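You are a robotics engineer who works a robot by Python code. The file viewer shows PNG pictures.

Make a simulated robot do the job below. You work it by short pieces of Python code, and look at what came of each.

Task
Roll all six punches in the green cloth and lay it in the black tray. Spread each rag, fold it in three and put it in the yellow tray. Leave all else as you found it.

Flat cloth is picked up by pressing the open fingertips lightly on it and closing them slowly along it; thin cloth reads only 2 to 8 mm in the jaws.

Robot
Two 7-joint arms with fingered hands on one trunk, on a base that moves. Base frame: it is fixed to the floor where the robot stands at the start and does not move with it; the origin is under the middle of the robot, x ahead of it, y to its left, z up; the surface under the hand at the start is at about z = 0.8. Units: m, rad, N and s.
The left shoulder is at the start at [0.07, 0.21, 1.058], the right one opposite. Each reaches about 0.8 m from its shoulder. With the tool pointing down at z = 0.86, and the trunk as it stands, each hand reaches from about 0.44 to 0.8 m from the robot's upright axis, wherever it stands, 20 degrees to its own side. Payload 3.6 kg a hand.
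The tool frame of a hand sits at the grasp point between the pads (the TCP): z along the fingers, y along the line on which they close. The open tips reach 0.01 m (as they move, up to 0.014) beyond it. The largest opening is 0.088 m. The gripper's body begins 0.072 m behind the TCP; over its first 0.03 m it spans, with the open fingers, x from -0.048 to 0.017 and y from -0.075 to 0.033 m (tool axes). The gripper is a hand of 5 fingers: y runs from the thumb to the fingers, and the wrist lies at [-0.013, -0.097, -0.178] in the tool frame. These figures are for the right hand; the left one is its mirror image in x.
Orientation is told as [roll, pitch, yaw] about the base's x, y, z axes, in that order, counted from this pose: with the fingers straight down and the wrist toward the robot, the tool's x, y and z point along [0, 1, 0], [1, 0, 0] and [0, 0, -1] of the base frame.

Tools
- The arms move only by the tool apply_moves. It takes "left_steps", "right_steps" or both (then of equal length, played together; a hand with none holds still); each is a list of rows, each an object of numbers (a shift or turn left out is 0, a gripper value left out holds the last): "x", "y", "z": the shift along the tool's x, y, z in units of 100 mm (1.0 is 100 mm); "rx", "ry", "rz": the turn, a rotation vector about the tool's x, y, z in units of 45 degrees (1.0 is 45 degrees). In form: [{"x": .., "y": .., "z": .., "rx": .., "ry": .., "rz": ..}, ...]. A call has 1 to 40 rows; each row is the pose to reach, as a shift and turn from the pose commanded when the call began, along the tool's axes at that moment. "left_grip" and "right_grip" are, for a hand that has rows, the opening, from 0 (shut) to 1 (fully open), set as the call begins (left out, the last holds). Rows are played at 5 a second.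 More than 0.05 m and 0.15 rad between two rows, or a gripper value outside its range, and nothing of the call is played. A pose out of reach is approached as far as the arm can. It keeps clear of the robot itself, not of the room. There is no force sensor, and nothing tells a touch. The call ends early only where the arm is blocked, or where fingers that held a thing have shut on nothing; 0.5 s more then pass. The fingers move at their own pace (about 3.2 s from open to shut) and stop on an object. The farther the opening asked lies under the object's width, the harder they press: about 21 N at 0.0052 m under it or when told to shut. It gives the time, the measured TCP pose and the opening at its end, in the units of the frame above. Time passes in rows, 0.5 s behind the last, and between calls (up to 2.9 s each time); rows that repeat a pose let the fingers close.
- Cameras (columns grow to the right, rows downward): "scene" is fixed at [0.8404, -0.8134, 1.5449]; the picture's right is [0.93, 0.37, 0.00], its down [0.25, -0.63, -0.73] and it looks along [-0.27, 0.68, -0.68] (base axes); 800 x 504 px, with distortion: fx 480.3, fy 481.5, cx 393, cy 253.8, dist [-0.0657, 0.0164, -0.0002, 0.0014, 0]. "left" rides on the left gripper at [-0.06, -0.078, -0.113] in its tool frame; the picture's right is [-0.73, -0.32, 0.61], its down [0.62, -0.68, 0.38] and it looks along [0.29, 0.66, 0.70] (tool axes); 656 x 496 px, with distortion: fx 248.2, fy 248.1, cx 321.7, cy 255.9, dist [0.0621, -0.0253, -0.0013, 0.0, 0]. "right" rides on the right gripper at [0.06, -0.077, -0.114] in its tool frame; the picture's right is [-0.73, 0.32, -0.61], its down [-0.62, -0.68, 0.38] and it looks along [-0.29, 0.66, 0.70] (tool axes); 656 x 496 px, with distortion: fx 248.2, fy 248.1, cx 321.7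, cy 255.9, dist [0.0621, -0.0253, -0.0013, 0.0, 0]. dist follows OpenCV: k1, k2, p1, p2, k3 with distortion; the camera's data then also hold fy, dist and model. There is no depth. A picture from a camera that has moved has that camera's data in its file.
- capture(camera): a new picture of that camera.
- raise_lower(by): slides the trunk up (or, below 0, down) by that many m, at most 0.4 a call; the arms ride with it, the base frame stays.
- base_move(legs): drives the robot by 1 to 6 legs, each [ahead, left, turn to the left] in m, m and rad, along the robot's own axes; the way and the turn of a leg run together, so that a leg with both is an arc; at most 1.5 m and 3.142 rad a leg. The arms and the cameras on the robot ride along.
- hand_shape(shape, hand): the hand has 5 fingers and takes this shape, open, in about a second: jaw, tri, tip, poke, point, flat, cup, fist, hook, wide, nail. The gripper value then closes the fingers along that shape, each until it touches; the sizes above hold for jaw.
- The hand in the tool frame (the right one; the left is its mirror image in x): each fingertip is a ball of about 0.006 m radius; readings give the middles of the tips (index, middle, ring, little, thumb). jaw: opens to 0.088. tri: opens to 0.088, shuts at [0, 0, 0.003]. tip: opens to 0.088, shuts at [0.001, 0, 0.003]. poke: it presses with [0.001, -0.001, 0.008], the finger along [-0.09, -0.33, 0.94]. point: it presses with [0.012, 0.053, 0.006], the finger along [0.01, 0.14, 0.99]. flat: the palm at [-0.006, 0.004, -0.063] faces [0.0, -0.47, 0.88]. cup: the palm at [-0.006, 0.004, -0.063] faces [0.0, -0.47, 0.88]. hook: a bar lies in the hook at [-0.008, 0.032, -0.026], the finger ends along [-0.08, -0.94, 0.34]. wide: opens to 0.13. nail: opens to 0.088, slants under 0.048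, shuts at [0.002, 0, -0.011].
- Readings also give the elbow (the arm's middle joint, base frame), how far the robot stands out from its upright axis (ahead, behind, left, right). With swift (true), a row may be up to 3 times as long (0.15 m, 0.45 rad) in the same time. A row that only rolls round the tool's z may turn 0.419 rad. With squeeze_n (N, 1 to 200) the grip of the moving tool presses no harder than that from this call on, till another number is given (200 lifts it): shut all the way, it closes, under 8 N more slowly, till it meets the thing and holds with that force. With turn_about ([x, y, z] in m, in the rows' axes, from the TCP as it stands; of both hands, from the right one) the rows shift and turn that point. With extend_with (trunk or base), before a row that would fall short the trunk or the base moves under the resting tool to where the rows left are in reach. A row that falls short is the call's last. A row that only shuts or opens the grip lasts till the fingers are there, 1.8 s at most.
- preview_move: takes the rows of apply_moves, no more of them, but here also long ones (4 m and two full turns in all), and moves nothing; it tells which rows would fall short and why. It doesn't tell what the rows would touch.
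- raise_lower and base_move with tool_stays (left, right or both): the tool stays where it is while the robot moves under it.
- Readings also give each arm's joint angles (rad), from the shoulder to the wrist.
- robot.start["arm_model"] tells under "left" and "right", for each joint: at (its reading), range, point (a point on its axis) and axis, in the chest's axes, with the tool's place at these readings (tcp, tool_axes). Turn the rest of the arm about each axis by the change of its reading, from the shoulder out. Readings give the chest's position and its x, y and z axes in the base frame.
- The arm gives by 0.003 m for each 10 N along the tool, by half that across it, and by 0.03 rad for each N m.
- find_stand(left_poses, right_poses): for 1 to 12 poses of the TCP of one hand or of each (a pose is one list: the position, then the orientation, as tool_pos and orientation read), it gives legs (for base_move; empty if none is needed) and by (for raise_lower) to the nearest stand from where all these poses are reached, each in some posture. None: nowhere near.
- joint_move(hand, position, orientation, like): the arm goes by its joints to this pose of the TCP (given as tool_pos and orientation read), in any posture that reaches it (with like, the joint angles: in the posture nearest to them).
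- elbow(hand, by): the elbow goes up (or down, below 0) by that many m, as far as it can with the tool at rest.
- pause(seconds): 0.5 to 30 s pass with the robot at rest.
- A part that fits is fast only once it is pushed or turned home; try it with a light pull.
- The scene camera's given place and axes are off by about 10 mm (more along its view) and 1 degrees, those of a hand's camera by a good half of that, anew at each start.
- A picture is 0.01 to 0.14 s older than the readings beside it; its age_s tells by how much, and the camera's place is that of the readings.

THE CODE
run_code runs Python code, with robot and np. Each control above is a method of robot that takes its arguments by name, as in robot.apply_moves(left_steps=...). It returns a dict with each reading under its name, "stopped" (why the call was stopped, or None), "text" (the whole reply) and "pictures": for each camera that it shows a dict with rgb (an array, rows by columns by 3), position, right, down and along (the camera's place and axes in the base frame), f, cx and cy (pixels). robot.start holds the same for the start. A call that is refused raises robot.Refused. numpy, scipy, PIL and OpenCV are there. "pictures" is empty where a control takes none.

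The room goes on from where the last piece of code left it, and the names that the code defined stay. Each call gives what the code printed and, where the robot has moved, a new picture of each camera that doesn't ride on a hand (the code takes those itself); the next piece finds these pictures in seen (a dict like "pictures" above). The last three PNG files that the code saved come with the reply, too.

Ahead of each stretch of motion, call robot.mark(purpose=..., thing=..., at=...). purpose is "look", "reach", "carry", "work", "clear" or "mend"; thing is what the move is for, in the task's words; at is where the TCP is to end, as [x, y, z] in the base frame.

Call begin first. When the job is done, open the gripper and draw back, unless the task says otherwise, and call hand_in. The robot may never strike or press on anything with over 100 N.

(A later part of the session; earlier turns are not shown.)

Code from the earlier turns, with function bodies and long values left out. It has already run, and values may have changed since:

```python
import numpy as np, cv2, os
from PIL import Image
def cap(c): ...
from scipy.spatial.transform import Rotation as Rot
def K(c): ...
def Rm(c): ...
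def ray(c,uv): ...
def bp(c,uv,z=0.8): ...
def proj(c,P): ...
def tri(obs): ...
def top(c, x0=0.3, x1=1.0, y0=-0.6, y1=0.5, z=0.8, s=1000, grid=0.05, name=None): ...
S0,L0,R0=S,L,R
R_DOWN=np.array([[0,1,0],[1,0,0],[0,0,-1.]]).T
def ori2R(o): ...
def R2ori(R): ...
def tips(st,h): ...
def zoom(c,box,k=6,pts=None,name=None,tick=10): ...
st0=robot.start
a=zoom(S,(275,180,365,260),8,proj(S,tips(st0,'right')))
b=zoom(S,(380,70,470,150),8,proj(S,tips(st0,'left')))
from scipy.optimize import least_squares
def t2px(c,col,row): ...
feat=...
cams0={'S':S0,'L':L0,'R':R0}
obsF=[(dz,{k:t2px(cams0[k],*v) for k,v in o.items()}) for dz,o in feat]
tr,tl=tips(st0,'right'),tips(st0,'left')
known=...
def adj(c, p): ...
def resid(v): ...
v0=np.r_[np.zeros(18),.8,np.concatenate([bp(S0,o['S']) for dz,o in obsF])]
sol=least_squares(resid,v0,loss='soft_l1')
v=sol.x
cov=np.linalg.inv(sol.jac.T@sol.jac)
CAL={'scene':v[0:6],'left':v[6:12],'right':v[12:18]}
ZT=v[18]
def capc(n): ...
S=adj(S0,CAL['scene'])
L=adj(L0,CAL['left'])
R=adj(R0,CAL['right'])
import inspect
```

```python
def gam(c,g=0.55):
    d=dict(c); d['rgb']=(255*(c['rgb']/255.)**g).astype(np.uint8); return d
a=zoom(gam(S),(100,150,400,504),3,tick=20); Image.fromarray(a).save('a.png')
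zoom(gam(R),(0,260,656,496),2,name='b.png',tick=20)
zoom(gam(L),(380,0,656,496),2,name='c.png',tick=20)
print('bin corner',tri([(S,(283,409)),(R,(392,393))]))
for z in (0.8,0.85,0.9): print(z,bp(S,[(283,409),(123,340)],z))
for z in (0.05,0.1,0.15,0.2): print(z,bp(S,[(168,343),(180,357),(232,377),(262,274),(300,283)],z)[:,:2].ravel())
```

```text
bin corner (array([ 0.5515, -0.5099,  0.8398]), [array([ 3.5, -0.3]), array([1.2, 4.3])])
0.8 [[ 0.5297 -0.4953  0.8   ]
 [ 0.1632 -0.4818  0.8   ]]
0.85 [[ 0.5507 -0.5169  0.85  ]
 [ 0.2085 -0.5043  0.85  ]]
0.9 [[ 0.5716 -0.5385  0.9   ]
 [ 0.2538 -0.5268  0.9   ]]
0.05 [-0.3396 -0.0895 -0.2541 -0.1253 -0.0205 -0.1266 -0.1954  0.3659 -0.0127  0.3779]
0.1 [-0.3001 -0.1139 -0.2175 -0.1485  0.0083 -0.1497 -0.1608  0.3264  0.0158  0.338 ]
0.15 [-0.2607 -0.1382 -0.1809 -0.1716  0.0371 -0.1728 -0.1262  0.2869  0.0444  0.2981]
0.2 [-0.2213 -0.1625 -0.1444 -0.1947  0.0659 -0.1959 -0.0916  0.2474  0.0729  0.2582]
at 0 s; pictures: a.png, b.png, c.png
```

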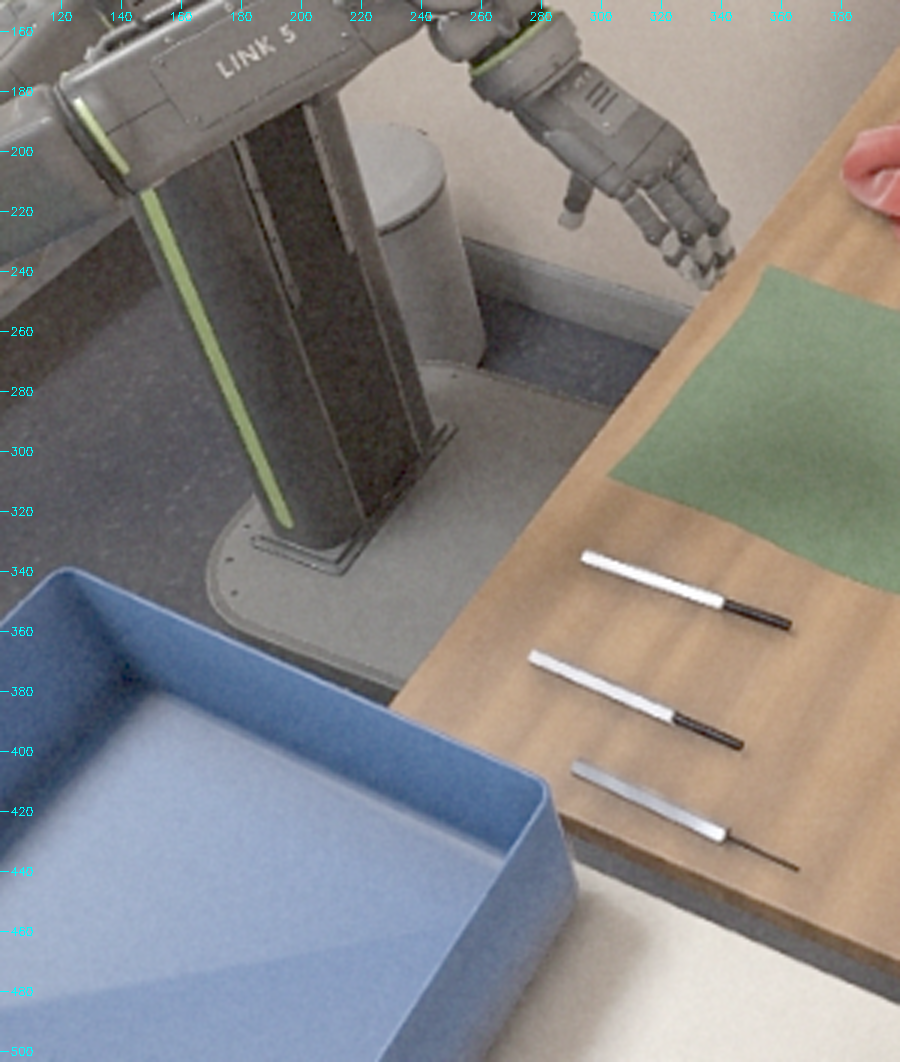

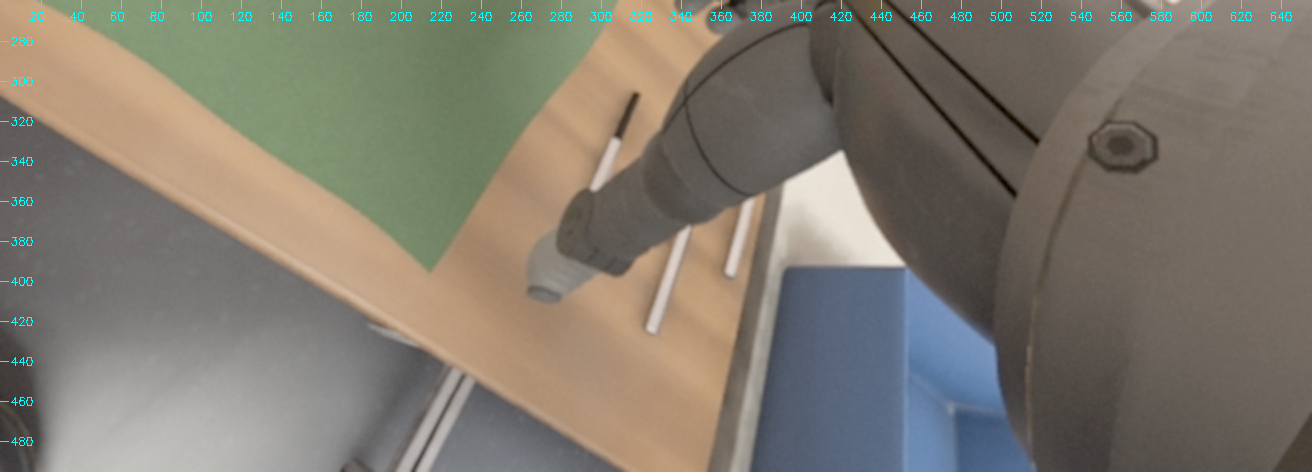

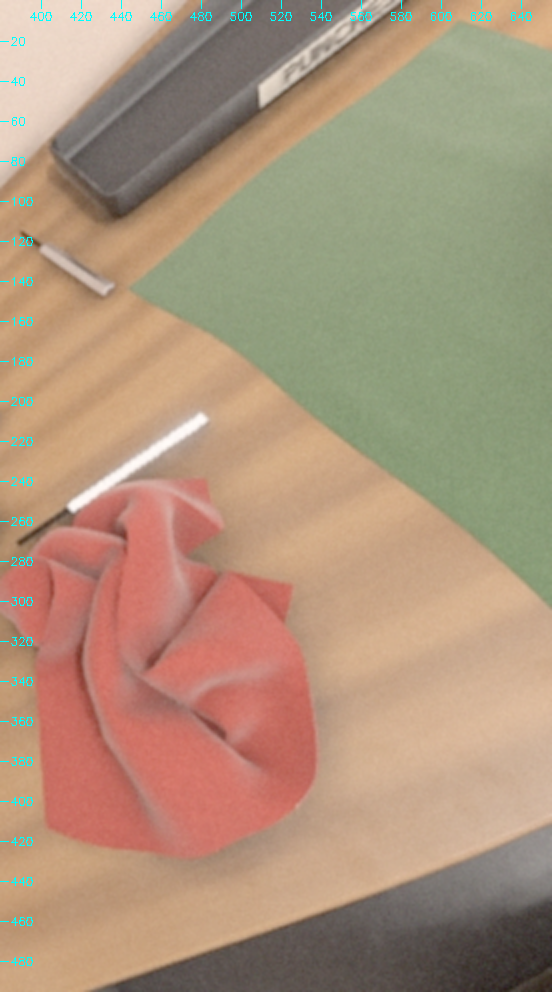

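```python
print('bin corner',tri([(S,(283,409)),(R,(452,393))]))
AM=robot.start['arm_model']
def fk(h,q,full=False):
    m=AM[h]; Rr=np.eye(3); t=np.zeros(3); pts=[];axs=[]
    for i in range(7):
        a=np.array(m['axis'][i]);p=np.array(m['point'][i])
        pts.append(Rr@p+t);axs.append(Rr@a)
        Ri=Rot.from_rotvec(a/np.linalg.norm(a)*(q[i]-m['at'][i])).as_matrix()
        t=Rr@(p-Ri@p)+t; Rr=Rr@Ri
    P=Rr@np.array(m['tcp'])+t; M=Rr@np.array(m['tool_axes']).T
    return (P,M,np.array(pts),np.array(axs)) if full else (P,M)
def ik(h,P,M,chest,q0,it=80,head=0.):
    # chest: position in base frame
    Rc=Rot.from_euler('z',head).as_matrix()
    P=Rc.T@(np.array(P)-chest);M=Rc.T@M;q=np.array(q0,float);rg=np.array(AM[h]['range']);lo=rg[:,0]+.03;hi=rg[:,1]-.03
    for k in range(it):
        p,m,pts,axs=fk(h,q,True)
        e=np.r_[P-p,0.25*Rot.from_matrix(M@m.T).as_rotvec()]
        if np.linalg.norm(e)<4e-4: break
        J=np.r_[np.cross(axs,p-pts).T,0.25*axs.T]
        free=np.ones(7,bool)
        for _ in range(3):
            Jf=J*free; dq=Jf.T@np.linalg.solve(Jf@Jf.T+1e-4*np.eye(6),e)
            bad=((q<=lo+1e-6)&(dq<0))|((q>=hi-1e-6)&(dq>0))
            if not bad.any():break
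            free&=~bad
        n=np.abs(dq).max()
        if n>.3:dq*=.3/n
        q=np.clip(q+dq,lo,hi)
    return q,np.linalg.norm(e)
def O(r=0,p=0,y=0): return ori2R(np.radians([r,p,y]))
st=robot.start
q0={h:np.array(st[h+'_joint angles']) for h in('left','right')}
for cx,cz in [(0,1.058),(0,1.2),(0.1,1.2),(0.15,1.15),(0.15,1.25),(0.15,1.35),(0.2,1.3)]:
    ch=np.array([cx,0,cz]);out=[]
    for h,P,o in [('right',(.535,-.352,.81),O(y=90)),('right',(.54,-.432,.81),O(y=88)),('right',(.595,-.487,.81),O(y=87)),('right',(.56,-.16,.81),O()),
                  ('left',(.87,-.053,.81),O(y=-90)),('right',(.87,-.053,.81),O(y=90)),('left',(.795,.13,.81),O()),('left',(.673,.035,.81),O()),('left',(.56,-.16,.81),O()),('left',(.56,-.16,.81),O(y=-30)),('right',(.91,-.31,.82),O(y=-8)),('left',(.91,-.24,.82),O(y=-8)),('left',(.95,.25,.82),O())]:
        q,e=ik(h,P,o,ch,q0[h]);out.append(int(e*1000))
    print(cx,cz,out)
# pitch ranges for rolling
for cx,cz in [(0,1.058),(0,1.2),(0.1,1.2),(0.1,1.3),(0.15,1.25),(0.15,1.35),(0.2,1.3)]:
  for h,y in(('right',-.21),('left',-.12)):
    s=''
    for x in (.55,.65,.75):
        ok=[p for p in range(-70,91,10) if ik(h,(x,y,.82),O(p=p),np.array([cx,-0.0,cz]),q0[h])[1]<1e-3]
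        s+=' x%.2f:%s'%(x,(min(ok),max(ok)) if ok else None)
    print(cx,cz,h,s)
```

```text
bin corner (array([ 0.5747, -0.5431,  0.9095]), [array([-0.7,  0. ]), array([-0.4, -0.9])])
0 1.058 [0, 6, 51, 0, 232, 211, 51, 0, 0, 0, 196, 314, 242]
0 1.2 [0, 13, 69, 0, 264, 244, 77, 0, 0, 0, 259, 354, 303]
0.1 1.2 [0, 0, 12, 0, 173, 149, 0, 0, 0, 0, 129, 268, 175]
0.15 1.15 [0, 0, 0, 0, 108, 82, 0, 0, 0, 0, 33, 222, 81]
0.15 1.25 [0, 0, 0, 0, 147, 122, 0, 0, 0, 0, 58, 199, 139]
0.15 1.35 [0, 0, 40, 0, 203, 174, 5, 0, 0, 0, 121, 199, 163]
0.2 1.3 [0, 0, 0, 0, 103, 99, 0, 0, 0, 0, 45, 146, 69]
0 1.058 right  x0.55:(-70, 50) x0.65:(-70, 30) x0.75:(-70, 0)
0 1.058 left  x0.55:(-30, 30) x0.65:(-70, 0) x0.75:None
0 1.2 right  x0.55:(-70, 50) x0.65:(-70, 20) x0.75:(-50, -10)
0 1.2 left  x0.55:(-70, 20) x0.65:(-40, -20) x0.75:None
0.1 1.2 right  x0.55:(-70, 70) x0.65:(-70, 50) x0.75:(-70, 20)
0.1 1.2 left  x0.55:(-70, 50) x0.65:(-70, 20) x0.75:(-40, -20)
0.1 1.3 right  x0.55:(-70, 60) x0.65:(-70, 40) x0.75:(-50, 10)
0.1 1.3 left  x0.55:(-50, 30) x0.65:(-40, 0) x0.75:None
0.15 1.25 right  x0.55:(-70, 70) x0.65:(-70, 60) x0.75:(-70, 30)
0.15 1.25 left  x0.55:(-70, 50) x0.65:(-60, 30) x0.75:(-40, 0)
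0.15 1.35 right  x0.55:(-70, 70) x0.65:(-60, 40) x0.75:(-50, 20)
0.15 1.35 left  x0.55:(-40, 40) x0.65:(-30, 10) x0.75:None
0.2 1.3 right  x0.55:(-70, 80) x0.65:(-70, 60) x0.75:(-70, 40)
0.2 1.3 left  x0.55:(-60, 60) x0.65:(-50, 30) x0.75:(-40, 0)
at 0 s; pictures: none, as the robot has not moved
```

```python
from scipy.spatial.transform import Slerp, RotationSpline
from scipy.interpolate import PchipInterpolator
CMD={h:(np.array(st[h+'_tool_pos'],float),ori2R(st[h+'_orientation'])) for h in('left','right')}
ST=st
def sync(r,hs=('left','right')):
    global ST; ST=r
    for h in hs: CMD[h]=(np.array(r[h+'_tool_pos'],float),ori2R(r[h+'_orientation']))
def rows_of(h,poses):
    p0,R0_=CMD[h];out=[]
    for p,M in poses:
        d=R0_.T@(np.array(p)-p0)*10; rv=Rot.from_matrix(R0_.T@M).as_rotvec()/(np.pi/4)
        out.append(dict(x=float(d[0]),y=float(d[1]),z=float(d[2]),rx=float(rv[0]),ry=float(rv[1]),rz=float(rv[2])))
    return out
def plan(W,v=0.04,w=0.13,nmin=2,ease=True):
    # W: {hand:[(pos,R) or (pos,R,vmax)...]} equal length; smooth path through the way points from the commanded pose
    hs=list(W);n=len(W[hs[0]]);pts={h:[CMD[h]]+[(np.array(a[0],float),a[1]) for a in W[h]] for h in hs}
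    T=[0.]
    for i in range(n):
        t=1e-3
        for h in hs:
            a,b=pts[h][i],pts[h][i+1]; vv=W[h][i][2] if len(W[h][i])>2 else v
            t=max(t,np.linalg.norm(b[0]-a[0])/vv,Rot.from_matrix(a[1].T@b[1]).magnitude()/w)
        T.append(T[-1]+t)
    T=np.array(T);F={}
    for h in hs:
        Rb=pts[h][0][1]
        rv=np.array([Rot.from_matrix(m@Rb.T).as_rotvec() for p,m in pts[h]])
        F[h]=(PchipInterpolator(T,np.array([p for p,m in pts[h]])),PchipInterpolator(T,rv),Rb)
    N=max(nmin,int(np.ceil(T[-1]))+(1 if ease else 0))
    while True:
        s=np.ones(N)
        if ease and N>=4: s[0]=s[-1]=.5
        ts=np.cumsum(s)/s.sum()*T[-1]
        out={h:[(F[h][0](t),Rot.from_rotvec(F[h][1](t)).as_matrix()@F[h][2]) for t in ts] for h in hs}
        ok=True
        for h in hs:
            seq=[CMD[h]]+out[h]
            for a,b in zip(seq,seq[1:]):
                if np.linalg.norm(a[0]-b[0])>.049 or Rot.from_matrix(a[1].T@b[1]).magnitude()>.147: ok=False
        if ok: return out
        N+=1
def brief(r):
    s='t=%.1f stopped=%s'%(r['t'],r['stopped'])
    for h in('left','right'):
        s+='\n %s %s ori%s w=%.4f el%s q%s'%(h[0],np.array(r[h+'_tool_pos']),np.round(np.degrees(r[h+'_orientation']),1),r[h+'_width'],np.round(r[h+'_elbow'],2),np.round(r[h+'_joint angles'],2))
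    print(s,'\n chest',r['chest position'],'base',r['robot x, y, heading'])
def play(P,grip=None,quiet=False,**kw):
    global ST
    hs=list(P);N=len(P[hs[0]]);k=int(np.ceil(N/40));edges=np.linspace(0,N,k+1).astype(int)
    for a,b in zip(edges,edges[1:]):
        args={h+'_steps':rows_of(h,P[h][a:b]) for h in hs}
        for h,g in (grip or {}).items(): args[h+'_grip']=float(g)
        r=robot.apply_moves(**args,**kw);ST=r
        bad=r['stopped'] is not None
        for h in hs:
            CMD[h]=P[h][b-1]
            e=np.linalg.norm(np.array(r[h+'_tool_pos'])-CMD[h][0]);ea=Rot.from_matrix(ori2R(r[h+'_orientation']).T@CMD[h][1]).magnitude()
            if e>.006 or ea>.05: print('OFF',h,e,ea);bad=bad or e>.012 or ea>.1
        if bad:
            print(r['text']);sync(r,hs);raise RuntimeError('move fell short or was stopped')
    if not quiet: brief(r)
    return r
def go(W,grip=None,v=0.04,w=0.13,nmin=2,quiet=False,**kw): return play(plan(W,v,w,nmin),grip,quiet,**kw)
def hold(grip,n=1,**kw): return play({h:[CMD[h]]*n for h in grip},grip,**kw)
def prev(W,**k):
    P=plan(W,**k);N=len(next(iter(P.values())));idx=np.unique(np.linspace(0,N-1,min(N,40)).astype(int))
    r=robot.preview_move(**{h+'_steps':rows_of(h,[P[h][i] for i in idx]) for h in P});print(N,r['text']);return r
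def mark(p,t,at): robot.mark(purpose=p,thing=t,at=[float(x) for x in at])
prev({'right':[((.38,-.30,.94),O(0,0,0))]})
prev({'right':[((.39,-.30,.94),O(0,10,0))]})
print(bp(R,[(12,440),(18,470)],0.2),bp(R,[(12,440),(18,470)],0.0))
for P in ([0.87,-0.053,0.81,0,0,1.57],[1.0,0.25,0.83,0,0,0]):
    print(robot.find_stand(right_poses=[P])['text'])
print(robot.find_stand(right_poses=[[0.87,-0.053,0.81,0,0,1.57],[0.595,-0.487,0.81,0,0,-1.6],[.55,-.17,.81,0,0,0]])['text'])
```

```text
5 every row is in reach
right fingertips at the last pose, as now bent (base frame): [[0.428, -0.294, 0.939], [0.429, -0.308, 0.938], [0.429, -0.322, 0.941], [0.427, -0.335, 0.957], [0.329, -0.299, 0.94]]
5 every row is in reach
right fingertips at the last pose, as now bent (base frame): [[0.437, -0.294, 0.93], [0.438, -0.308, 0.929], [0.438, -0.322, 0.932], [0.439, -0.335, 0.948], [0.339, -0.299, 0.948]]
[[ 0.2824 -0.1149  0.2   ]
 [ 0.2434 -0.1634  0.2   ]] [[ 0.2544 -0.098   0.    ]
 [ 0.2069 -0.157   0.    ]]
legs: [[0.375, 0.0, 0.0]]
by: 0.0
legs: [[0.45, 0.15, 0.0]]
by: 0.0
legs: [[0.45, 0.0, 0.0]]
by: 0.2
at 0 s; pictures: scene
```

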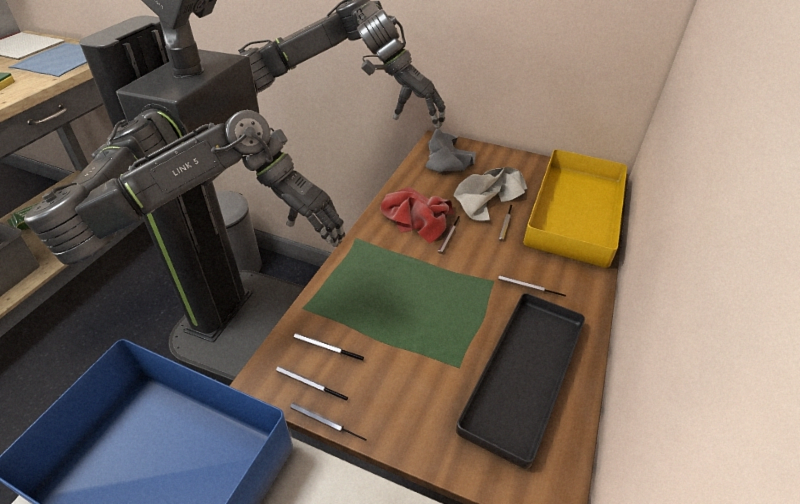

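```python
mark('look','room under the bench for the base',(.37,-.27,.92))
go({'right':[((.37,-.27,.92),O(0,0,0))]})
R1=capc('right'); zoom(gam(R1,.5),(0,0,656,496),2,name='a.png',tick=40)
top(gam(R1,.5),0.1,1.1,-0.7,0.6,z=0.0,s=700,grid=.1,name='b.png')
```

```text
OFF right 0.02688642780288967 0.0028284268890438878
t: 2.1
left_tool_pos: [0.5531, 0.1307, 1.0405]
left_orientation: [0.0, 0.002, 0.002]
left_width: 0.0876
left_shape: jaw
left_fingertips: [[-0.0051, 0.0493, 0.002], [0.0092, 0.0494, 0.0029], [0.0231, 0.0499, 0.0002], [0.036, 0.048, -0.0157], [-0.0001, -0.0494, 0.0014]]
left_joint angles: [2.021, 0.702, -1.641, 1.782, 1.382, -1.412, 1.1]
left_elbow: [0.299, 0.386, 1.167]
right_tool_pos: [0.3916, -0.2664, 0.9356]
right_orientation: [0.002, 0.002, 0.0]
right_width: 0.0876
right_shape: jaw
right_fingertips: [[0.0056, 0.0488, 0.0022], [-0.0081, 0.0506, 0.0028], [-0.0234, 0.0503, 0.0], [-0.0362, 0.0484, -0.0164], [0.0005, -0.0498, 0.0007]]
right_joint angles: [1.969, 1.485, -1.726, 2.519, 1.225, -1.358, 1.073]
right_elbow: [0.122, -0.513, 1.076]
right hand out of reach, approached as far as the arm can: row 4 (row 4: joint 4 at its end (1 is at the shoulder); short by 0.009 m and 0.0 rad)
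right joints allow a turn about the tool's z of: [0.0, -2.094]
trunk travel left (down, up): [-0.594, 0.346]
robot x, y, heading: [-0.0023, 0.001, -0.001]
stands out: [0.62, 0.27, 0.45, 0.58]
chest position: [0.0024, -0.0006, 1.0584]
chest axes: [[1.0, 0.0, -0.0023], [0.0, 1.0, 0.0006], [0.0023, -0.0006, 1.0]]
Traceback (most recent call last):
  File "code9", line 3, in <module>
    go({'right':[((.37,-.27,.92),O(0,0,0))]})
    ~~^^^^^^^^^^^^^^^^^^^^^^^^^^^^^^^^^^^^^^^
  File "code8", line 64, in go
    def go(W,grip=None,v=0.04,w=0.13,nmin=2,quiet=False,**kw): return play(plan(W,v,w,nmin),grip,quiet,**kw)
                                                                      ~~~~^^^^^^^^^^^^^^^^^^^^^^^^^^^^^^^^^^
  File "code8", line 61, in play
    print(r['text']);sync(r,hs);raise RuntimeError('move fell short or was stopped')
                                ^^^^^^^^^^^^^^^^^^^^^^^^^^^^^^^^^^^^^^^^^^^^^^^^^^^^
RuntimeError: move fell short or was stopped
at 2 s; pictures: scene
```

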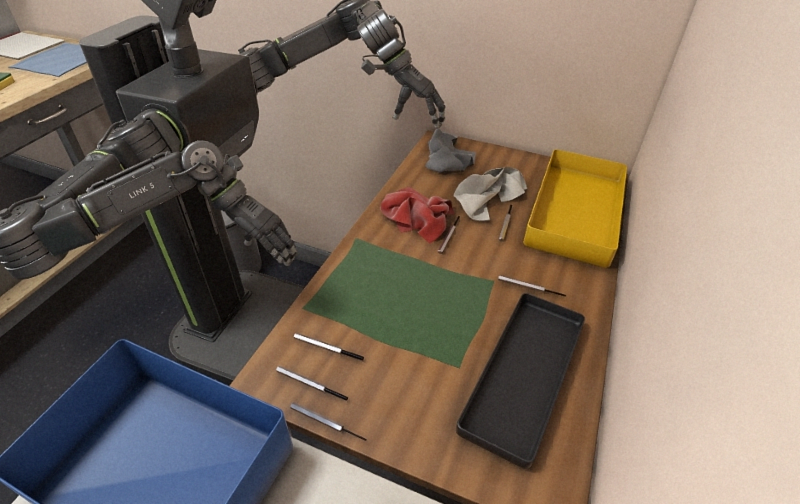

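```python
R1=capc('right'); S1=adj(seen['scene'],CAL['scene']); st1=ST; zoom(gam(R1,.5),(0,0,656,496),2,name='a.png',tick=40)
top(gam(R1,.5),0.1,1.1,-0.7,0.6,z=0.0,s=700,grid=.1,name='b.png')
top(R1,0.40,1.0,-0.6,0.1,name='tr.png',s=1800,z=0.805)
```

```text
at 2 s; pictures: a.png, b.png, tr.png
```

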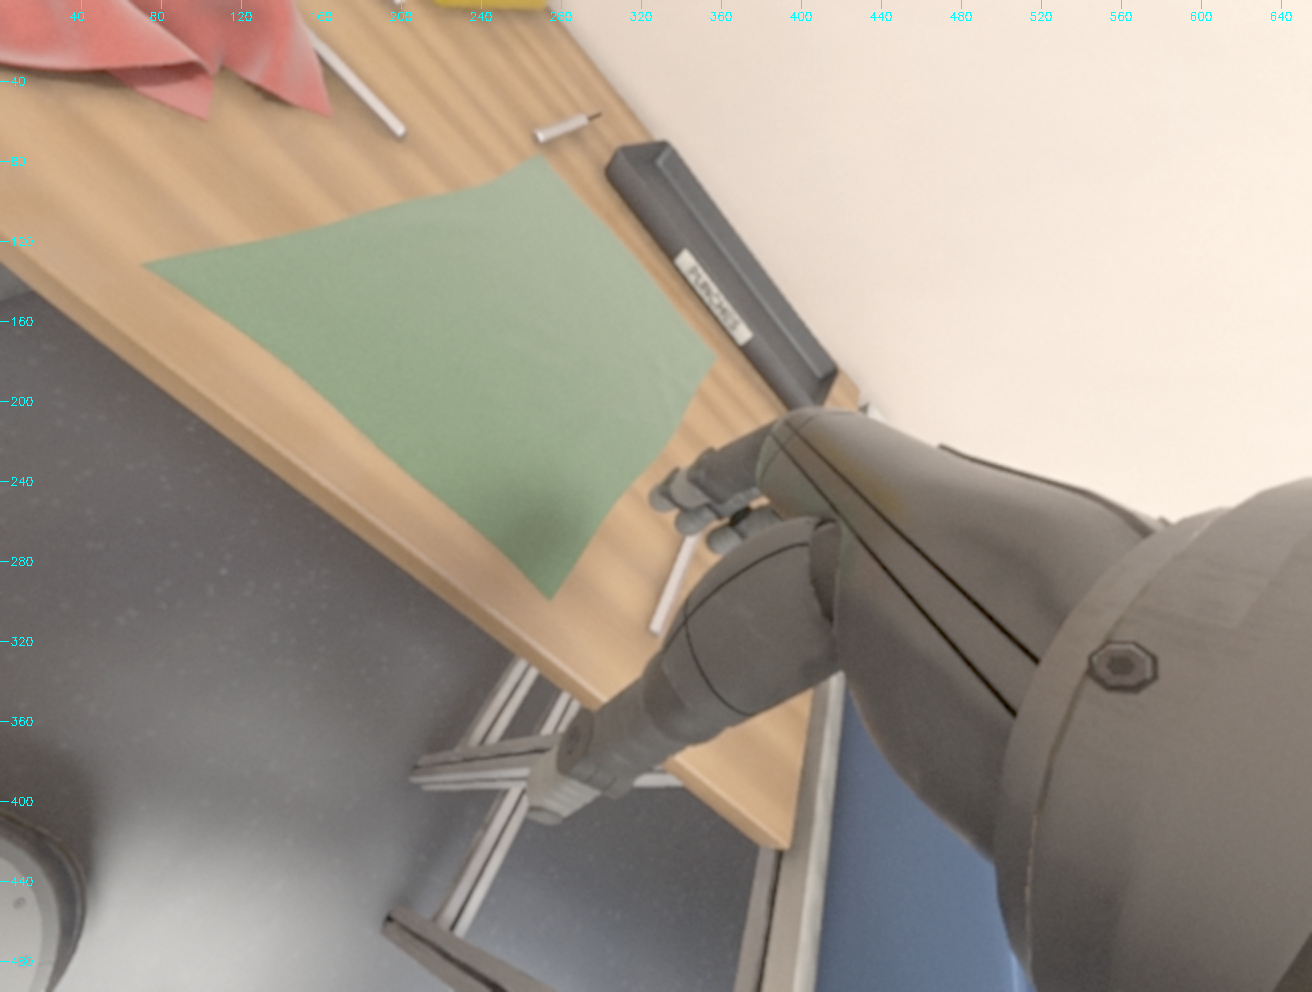

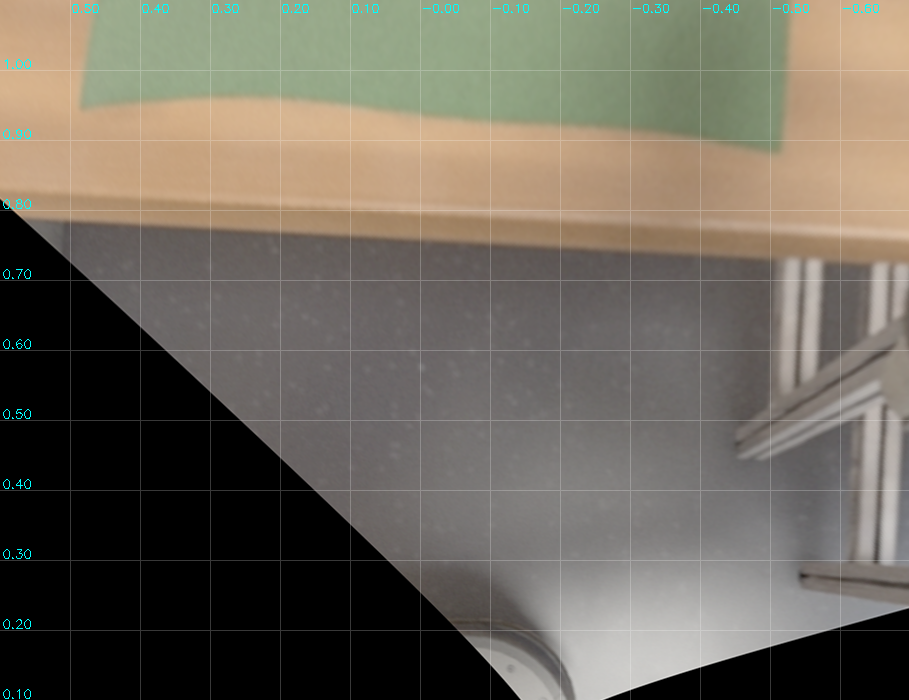

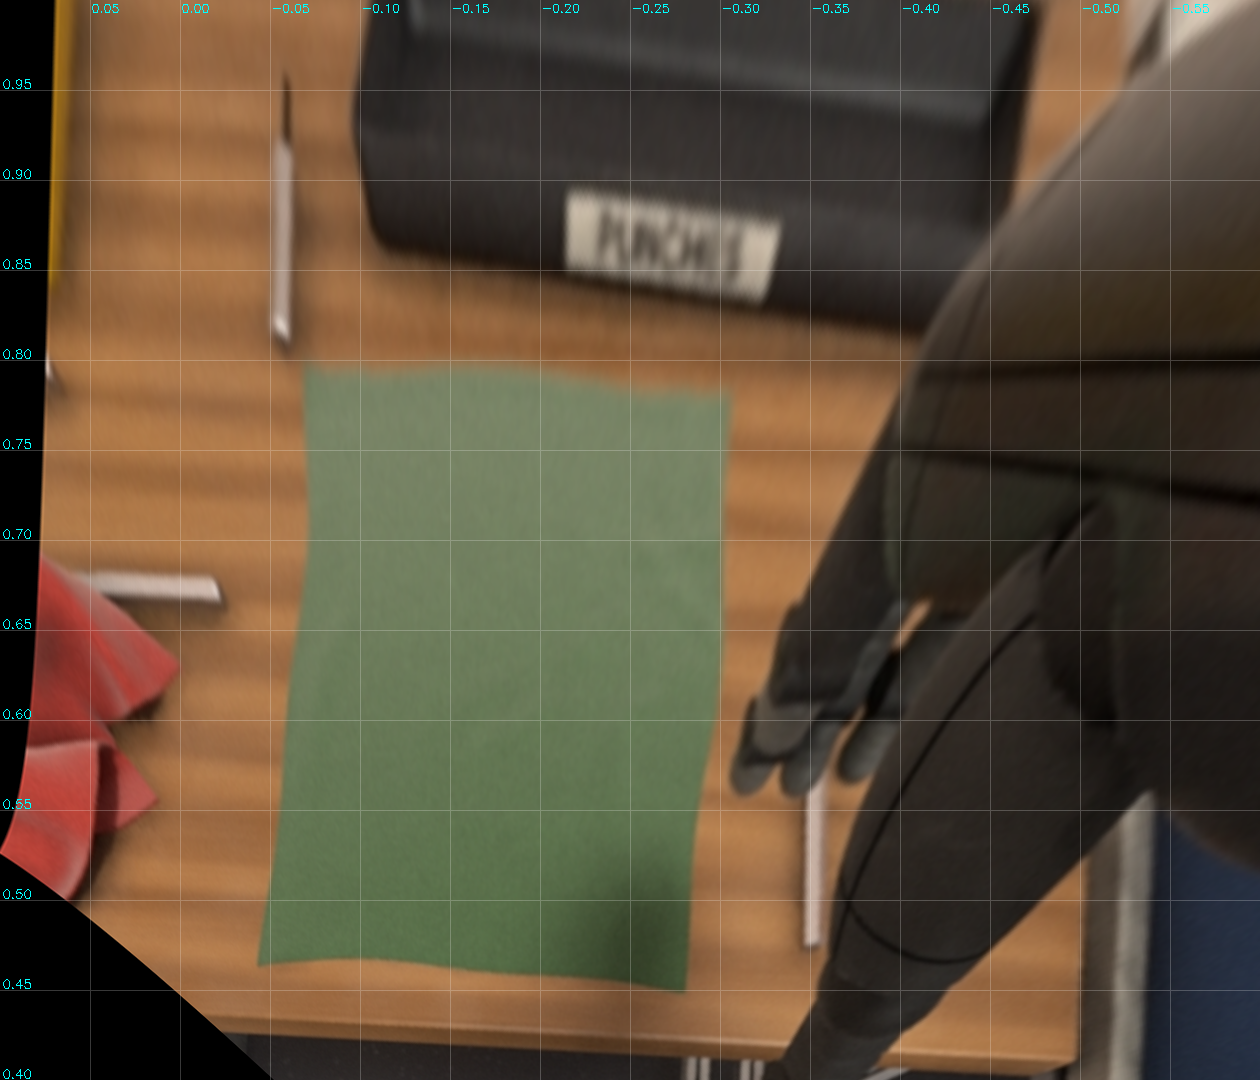

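```python
def unadj(c,p):
    M=Rot.from_rotvec(p[3:6]).as_matrix()@Rm(c); d=dict(c); d['position']=np.array(c['position'])-p[:3]@M; d['right'],d['down'],d['along']=M; return d
def m2px(c,col,row,x1,y1,s,z): return proj(c,[x1-row/s,y1-col/s,z])[0]
VIEWS={'S':('scene',S0),'L':('left',L0),'R':('right',R0),'R1':('right',unadj(R1,CAL['right']))}
f=lambda c,r:m2px(R1,c,r,1.0,0.1,1800,.805)
obsF[0][1]['R1']=f(304,367);obsF[1][1]['R1']=f(731,393);obsF[2][1]['R1']=f(686,991);obsF[7][1]['R1']=f(180,666);obsF[8][1]['R1']=f(158,800);obsF[13][1]['R1']=f(218,590);obsF[3][1]['R1']=f(287,74)
obsF.append((0.001,{'S':t2px(S0,721,725),'R1':f(258,966)}))
obsF.append((0.005,{'S':t2px(S0,1084,713),'R1':f(812,942)}))
def BA():
    global CAL,ZT
    def resid(v):
        P={'scene':v[0:6],'left':v[6:12],'right':v[12:18]}; zt=v[18]
        C={k:adj(c,P[n]) for k,(n,c) in VIEWS.items()}
        r=[P['scene'][:3]/[.01,.01,.02],P['scene'][3:]/.0175,P['left'][:3]/.006,P['left'][3:]/.012,P['right'][:3]/.006,P['right'][3:]/.012,[(zt-.8)/.02]]
        for i,(dz,o) in enumerate(obsF):
            X=v[19+3*i:22+3*i]
            if dz is not None: r.append([(X[2]-zt-dz)/.001])
            for k,uv in o.items(): r.append((proj(C[k],X)[0]-uv)/0.8)
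        for k,X,uv,s in known: r.append((proj(C[k],X)[0]-uv)/s)
        return np.concatenate(r)
    def first(o):
        k=next(iter(o));return bp(adj(VIEWS[k][1],CAL[VIEWS[k][0]]),o[k])
    v0=np.r_[CAL['scene'],CAL['left'],CAL['right'],ZT,np.concatenate([first(o) for dz,o in obsF])]
    sol=least_squares(resid,v0,loss='soft_l1');v=sol.x
    print(v[:18].reshape(3,6),v[18],sol.cost,np.abs(resid(v)).max(),np.sqrt(np.diag(np.linalg.inv(sol.jac.T@sol.jac)))[18])
    CAL={'scene':v[0:6],'left':v[6:12],'right':v[12:18]};ZT=v[18]
    return v[19:].reshape(-1,3)
print(BA())
rng=np.random.default_rng(0)
def ikbest(h,P,M,ch,head=0,seeds=3):
    best=None
    for s in [q0[h],np.array([1.0,.5,-.8,1.6,.5,-.3,.5]),np.array([.6,.2,0,1.6,0,0,0.])][:seeds]:
        q,e=ik(h,P,M,ch,s,head=head)
        if best is None or e<best[1]:best=(q,e)
        if e<1e-3:break
    return best
PO=[('right',(.536,-.351,.80),O(y=-90)),('right',(.54,-.432,.80),O(y=-92)),('right',(.595,-.487,.80),O(y=-93)),('right',(.55,-.165,.80),O(y=-4)),
    ('left',(.868,-.053,.80),O(y=-90)),('right',(.868,-.053,.80),O(y=90)),('left',(.795,.13,.80),O()),('left',(.673,.035,.80),O()),('left',(.55,-.165,.80),O(y=-4)),
    ('left',(.48,-.07,.81),O(y=-4)),('right',(.47,-.25,.81),O(y=-4)),('right',(.91,-.275,.82),O(y=-8))]
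for cx,cy,cz in [(.2,-.1,1.2),(.25,-.1,1.2),(.28,-.1,1.2),(.3,-.1,1.2),(.3,-.1,1.25),(.33,-.1,1.25),(.3,-.05,1.22),(.3,-.13,1.22)]:
    res=[ikbest(h,P,o,np.array([cx,cy,cz])) for h,P,o in PO]
    print(cx,cy,cz,[int(e*1000) for q,e in res])
```

```text
[[ 0.0032  0.0005 -0.0127  0.0001  0.0188  0.0063]
 [ 0.0033  0.0024  0.0148 -0.0018  0.0115  0.0076]
 [ 0.0031 -0.0013 -0.0042  0.0076 -0.0038 -0.0055]] 0.8003461876458562 14.033298673981967 2.458422800487943 0.0014555761324745171
[[ 0.8065 -0.0651  0.8012]
 [ 0.7907 -0.3079  0.8011]
 [ 0.4514 -0.2823  0.8011]
 [ 0.9585 -0.0581  0.8056]
 [ 0.7929  0.216   0.8054]
 [ 0.6773  0.1227  0.8054]
 [ 0.7544  0.1257  0.8131]
 [ 0.6377  0.0052  0.7996]
 [ 0.5612  0.0174  0.799 ]
 [ 0.6197 -0.3535  0.8051]
 [ 0.5746 -0.3526  0.8055]
 [ 0.4826 -0.4297  0.8054]
 [ 0.5429 -0.4861  0.8055]
 [ 0.6698 -0.0211  0.8058]
 [ 0.7941  0.0717  0.8055]
 [ 0.4659 -0.0406  0.8008]
 [ 0.4764 -0.351   0.8055]]
0.2 -0.1 1.2 [45, 18, 0, 0, 52, 66, 0, 0, 0, 0, 5, 0]
0.25 -0.1 1.2 [45, 33, 5, 0, 8, 24, 0, 0, 0, 0, 21, 0]
0.28 -0.1 1.2 [38, 28, 16, 0, 0, 0, 0, 0, 0, 0, 26, 0]
0.3 -0.1 1.2 [33, 25, 20, 0, 0, 0, 0, 0, 0, 0, 26, 0]
0.3 -0.1 1.25 [13, 2, 0, 0, 0, 1, 0, 0, 0, 0, 0, 0]
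0.33 -0.1 1.25 [5, 0, 0, 0, 0, 0, 0, 0, 0, 0, 0, 0]
0.3 -0.05 1.22 [16, 6, 0, 0, 0, 0, 0, 0, 0, 0, 15, 0]
0.3 -0.13 1.22 [31, 21, 19, 0, 0, 0, 0, 0, 0, 0, 1, 0]
at 2 s; pictures: none, as the robot has not moved
```

```python
def ikall(h,P,M,ch,head=0.,n=24):
    # analytic-ish: sample elbow swivel by random seeds, return best joint margin
    rg=np.array(AM[h]['range']);best=(-1,None)
    for k in range(n):
        s=np.array([rng.uniform(0,2.2),rng.uniform(-.2,1.5),rng.uniform(-1.8,1.),rng.uniform(.8,2.2),rng.uniform(-1.8,1.8),rng.uniform(-1.2,1.2),rng.uniform(-2,2)])
        q,e=ik(h,P,M,ch,s,it=40,head=head)
        if e<1e-3:
            m=np.minimum(q-rg[:,0],rg[:,1]-q).min()
            if m>best[0]:best=(m,q)
    return best
for cx,cy,cz in [(.15,-.1,1.25),(.15,-.15,1.3),(.22,-.13,1.3),(.3,-.13,1.28),(.33,-.1,1.28),(.33,-.15,1.25)]:
    ch=np.array([cx,cy,cz]);print(ch)
    for nm,h,P,o in [('D+','right',(.536,-.351,.80),O(y=90)),('E-','right',(.54,-.432,.80),O(y=-92)),('F-','right',(.595,-.487,.80),O(y=-93)),('F- L','left',(.595,-.487,.80),O(y=-93)),('E- L','left',(.54,-.432,.80),O(y=-92)),('A','left',(.868,-.053,.80),O(y=-90))]:
        m,q=ikall(h,P,o,ch,n=12)
        print('  ',nm,round(m,2),None if q is None else (np.round(q,2),np.round(fk(h,q,True)[2][3]+ch,2)))
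```

```text
[ 0.15 -0.1   1.25]
   D+ 0.71 (array([ 0.94,  1.1 , -1.65,  1.64,  2.01, -0.71, -1.47]), array([ 0.35, -0.57,  1.15]))
   E- 0.04 (array([ 1.45,  0.76, -2.39,  1.81, -2.14,  1.37, -0.18]), array([ 0.45, -0.51,  1.2 ]))
   F- 0.09 (array([ 0.35, -0.32,  0.65,  1.56, -1.01, -1.32,  1.06]), array([ 0.34, -0.23,  0.98]))
   F- L -1 None
   E- L -1 None
   A -1 None
[ 0.15 -0.15  1.3 ]
   D+ 0.82 (array([ 0.87,  0.93, -1.68,  1.54, -1.2 ,  0.6 ,  1.72]), array([ 0.37, -0.59,  1.17]))
   E- 0.07 (array([ 1.29,  0.56, -2.35,  1.64, -2.11,  1.35, -0.1 ]), array([ 0.47, -0.51,  1.21]))
   F- 0.16 (array([ 1.29,  0.61, -2.31,  1.42,  1.07, -1.25,  2.8 ]), array([ 0.47, -0.52,  1.21]))
   F- L -1 None
   E- L -1 None
   A -1 None
[ 0.22 -0.13  1.3 ]
   D+ 0.77 (array([ 0.71,  1.1 , -1.62,  1.75, -1.34,  0.52,  1.77]), array([ 0.39, -0.6 ,  1.18]))
   E- 0.05 (array([ 1.29,  0.66, -2.45,  1.86, -2.24,  1.37,  0.08]), array([ 0.52, -0.51,  1.21]))
   F- 0.08 (array([ 0.05, -0.32,  0.5 ,  1.67, -0.9 , -1.3 ,  1.2 ]), array([ 0.33, -0.26,  1.01]))
   F- L -1 None
   E- L -1 None
   A -1 None
[ 0.3  -0.13  1.28]
   D+ 0.5 (array([ 0.14,  1.24, -1.1 ,  2.01,  1.46, -0.56, -1.19]), array([ 0.4 , -0.62,  1.16]))
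   E- 0.05 (array([-0.49, -0.36,  0.21,  2.12, -0.83, -1.37,  1.32]), array([ 0.26, -0.24,  1.01]))
   F- 0.06 (array([-0.22, -0.34,  0.43,  1.98, -0.79, -1.35,  1.15]), array([ 0.33, -0.25,  0.99]))
   F- L -1 None
   E- L 0.04 (array([ 0.64, -0.36, -1.68,  1.04,  0.75, -0.73, -0.09]), array([ 0.53, -0.05,  1.06]))
   A 0.38 (array([ 1.05,  0.14, -1.63,  0.42, -0.92,  0.97,  1.47]), array([0.63, 0.1 , 1.13]))
[ 0.33 -0.1   1.28]
   D+ 0.48 (array([-0.54,  1.11, -0.34,  2.03,  1.44, -0.77, -1.39]), array([ 0.35, -0.58,  1.14]))
   E- 0.07 (array([-0.56, -0.33,  0.3 ,  2.17, -0.72, -1.31,  1.28]), array([ 0.27, -0.22,  1.02]))
   F- 0.07 (array([-0.3 , -0.27,  0.48,  2.03, -0.67, -1.34,  1.13]), array([ 0.34, -0.24,  0.99]))
   F- L -1 None
   E- L -1 None
   A 0.63 (array([ 1.07,  0.27, -1.73,  0.79,  2.17, -0.79, -1.44]), array([0.66, 0.16, 1.13]))
[ 0.33 -0.15  1.25]
   D+ 0.32 (array([-0.43,  1.12, -0.47,  2.2 ,  1.23, -0.78, -1.09]), array([ 0.36, -0.63,  1.11]))
   E- -1 None
   F- -1 None
   F- L -1 None
   E- L 0.11 (array([ 0.79, -0.29, -1.85,  1.33, -2.45,  0.78, -2.88]), array([ 0.6 , -0.05,  1.04]))
   A 0.52 (array([ 1.03,  0.44, -1.52,  0.98,  1.95, -0.89, -1.36]), array([0.65, 0.17, 1.1 ]))
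at 2 s; pictures: none, as the robot has not moved
```

```python
PO=[('D-','right',(.536,-.351,.80),O(y=-90)),('F-','right',(.595,-.487,.80),O(y=-93)),('E-','right',(.54,-.432,.80),O(y=-92)),('plR','right',(.55,-.165,.80),O(y=-4)),
    ('F L','left',(.595,-.487,.80),O(y=-93)),('E L','left',(.54,-.432,.80),O(y=-92)),('D L','left',(.536,-.351,.80),O(y=-90)),('A','left',(.868,-.053,.80),O(y=-90)),('B','left',(.795,.13,.80),O()),('C','left',(.673,.035,.80),O()),('plL','left',(.55,-.165,.80),O(y=-4))]
for cx,cy,cz,hd in [(.2,-.05,1.25,-30),(.22,-.1,1.25,-30),(.25,-.1,1.25,-25),(.25,-.13,1.22,-20),(.2,-.0,1.2,-40),(.25,-.05,1.25,-35)]:
    ch=np.array([cx,cy,cz]);print(ch,hd,[(nm,round(float(ikall(h,P,o,ch,np.radians(hd),n=8)[0]),2)) for nm,h,P,o in PO])
```

```text
[ 0.2  -0.05  1.25] -30 [('D-', 0.06), ('F-', 0.07), ('E-', 0.06), ('plR', 0.25), ('F L', -1.0), ('E L', 0.32), ('D L', 0.27), ('A', 0.43), ('B', 0.58), ('C', 0.27), ('plL', 0.13)]
[ 0.22 -0.1   1.25] -30 [('D-', 0.03), ('F-', 0.05), ('E-', 0.11), ('plR', 0.26), ('F L', 0.33), ('E L', 0.54), ('D L', 0.55), ('A', 0.5), ('B', 0.76), ('C', 0.32), ('plL', 0.09)]
[ 0.25 -0.1   1.25] -25 [('D-', 0.03), ('F-', 0.05), ('E-', 0.06), ('plR', 0.3), ('F L', 0.1), ('E L', 0.42), ('D L', 0.55), ('A', 0.54), ('B', 0.67), ('C', 0.21), ('plL', 0.23)]
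[ 0.25 -0.13  1.22] -20 [('D-', 0.03), ('F-', 0.08), ('E-', 0.04), ('plR', 0.2), ('F L', 0.26), ('E L', 0.44), ('D L', 0.54), ('A', 0.37), ('B', 0.38), ('C', 0.24), ('plL', 0.14)]
[ 0.2 -0.   1.2] -40 [('D-', 0.03), ('F-', 0.06), ('E-', 0.09), ('plR', 0.39), ('F L', 0.13), ('E L', 0.49), ('D L', 0.54), ('A', 0.64), ('B', 0.56), ('C', 0.07), ('plL', 0.05)]
[ 0.25 -0.05  1.25] -35 [('D-', 0.05), ('F-', 0.06), ('E-', 0.09), ('plR', 0.21), ('F L', 0.25), ('E L', 0.46), ('D L', 0.66), ('A', 0.51), ('B', 0.59), ('C', 0.27), ('plL', 0.09)]
at 2 s; pictures: none, as the robot has not moved
```

```python
def drive(x,y,hd,**kw):
    bx,by,bh=ST['robot x, y, heading'];th=np.radians(hd)-bh
    d=Rot.from_euler('z',-bh-th/2).apply([x-bx,y-by,0])/np.sinc(th/2/np.pi)
    r=robot.base_move(legs=[[float(d[0]),float(d[1]),float(th)]],**kw);sync(r);brief(r);return r
def trunk(z,**kw):
    r=robot.raise_lower(by=float(z-ST['chest position'][2]),**kw);sync(r);return r
def shape(s,h):
    global ST
    r=robot.hand_shape(shape=s,hand=h);ST=r;return r
mark('reach','punches',(.78,-.24,1.25))
trunk(1.27)
r=drive(.23,-.12,-25)
r=shape('nail','left');print(r['text'])
```

```text
t=8.2 stopped=None
 l [ 0.7893 -0.2349  1.2517] ori[  0.    0.1 -25. ] w=0.0876 el[0.67 0.1  1.38] q[ 2.02  0.7  -1.64  1.78  1.38 -1.41  1.1 ]
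 r [ 0.4748 -0.5267  1.1475] ori[  0.1   0.1 -25.1] w=0.0876 el[ 0.13 -0.64  1.29] q[ 1.98  1.48 -1.74  2.52  1.23 -1.36  1.07] 
 chest [0.2348, -0.1212, 1.27] base [0.2336, -0.1206, -0.435]
t: 9.1
left_tool_pos: [0.7898, -0.2355, 1.2514]
left_orientation: [0.0, 0.002, -0.436]
left_width: 0.0861
left_shape: nail
left_fingertips: [[-0.0005, 0.0481, 0.001], [0.0083, -0.0023, -0.0371], [0.0209, -0.0061, -0.0435], [0.0307, -0.0063, -0.047], [-0.0001, -0.0494, 0.0014]]
left_joint angles: [2.023, 0.703, -1.644, 1.784, 1.382, -1.41, 1.101]
left_elbow: [0.667, 0.104, 1.379]
right_tool_pos: [0.4754, -0.5272, 1.1474]
right_orientation: [0.002, 0.002, -0.438]
right_width: 0.0876
right_shape: jaw
right_fingertips: [[0.0056, 0.0488, 0.0022], [-0.0081, 0.0506, 0.0028], [-0.0234, 0.0503, 0.0], [-0.0362, 0.0484, -0.0164], [0.0005, -0.0498, 0.0007]]
right_joint angles: [1.977, 1.485, -1.735, 2.517, 1.227, -1.356, 1.072]
right_elbow: [0.126, -0.637, 1.287]
trunk travel left (down, up): [-0.806, 0.134]
robot x, y, heading: [0.2336, -0.1206, -0.435]
stands out: [0.61, 0.27, 0.45, 0.58]
chest position: [0.2354, -0.1217, 1.27]
chest axes: [[0.906, -0.4232, -0.0024], [0.4232, 0.906, 0.0006], [0.0019, -0.0016, 1.0]]
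at 9 s; pictures: scene
```

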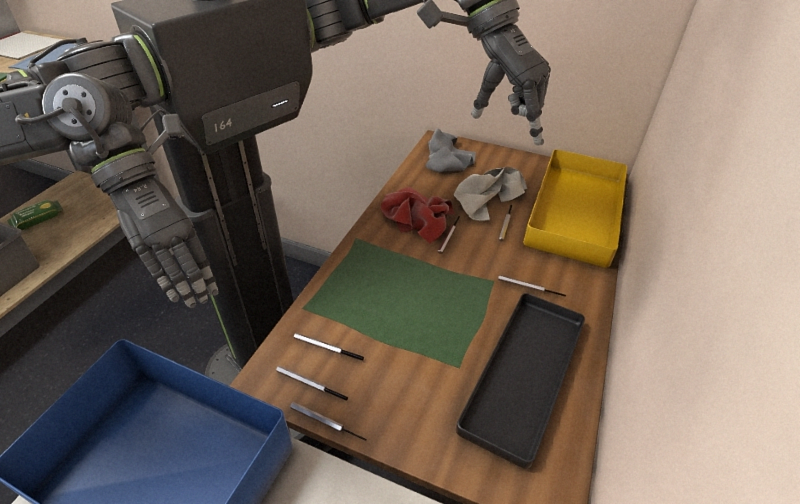

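```python
sync(ST)
def scn(): return adj(cap('scene'),CAL['scene'])
S2=scn();L2=capc('left');R2=capc('right');st2=ST
a=zoom(S2,(450,70,570,160),6,proj(S2,tips(ST,'left'))); b=zoom(S2,(140,240,260,330),6,proj(S2,tips(ST,'right')))
Image.fromarray(np.hstack([a,b])).save('a.png')
top(R2,0.40,1.0,-0.6,0.1,name='tr.png',s=1800,z=0.805)
top(L2,0.40,1.1,-0.6,0.3,name='tl.png',s=1400,z=0.805)
prev({'left':[((.62,-.31,.95),O(y=-80)),((.541,-.352,.87),O(y=-90)),((.541,-.352,.80),O(y=-90))]})
prev({'left':[((.62,-.31,.95),O(y=-80)),((.541,-.352,.87),O(y=-90)),((.541,-.352,.80),O(y=-90)),((.541,-.352,.86),O(y=-90)),((.545,-.16,.86),O(y=-4)),((.545,-.16,.80),O(y=-4)),((.545,-.16,.86),O(y=-4)),((.595,-.487,.86),O(y=-93)),((.595,-.487,.8),O(y=-93))]});
```

```text
15 every row is in reach
left fingertips at the last pose, as now bent (base frame): [[0.54, -0.399, 0.799], [0.548, -0.348, 0.837], [0.561, -0.345, 0.844], [0.571, -0.344, 0.848], [0.54, -0.301, 0.8]]
59 left hand would fall short: row 22, 23, 24, 25, 26, 27, 28, 29, 30 (row 22: joint 3, 6 at its end (1 is at the shoulder); short by 0.01 m and 0.07 rad; another posture of the arm reaches the last pose; with extend_with the robot looks for a place from which the rows are in reach)
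left fingertips at the last pose, as now bent (base frame): [[0.592, -0.534, 0.799], [0.602, -0.483, 0.837], [0.616, -0.481, 0.844], [0.626, -0.481, 0.848], [0.597, -0.436, 0.8]]
at 9 s; pictures: scene, a.png, tr.png, tl.png
```

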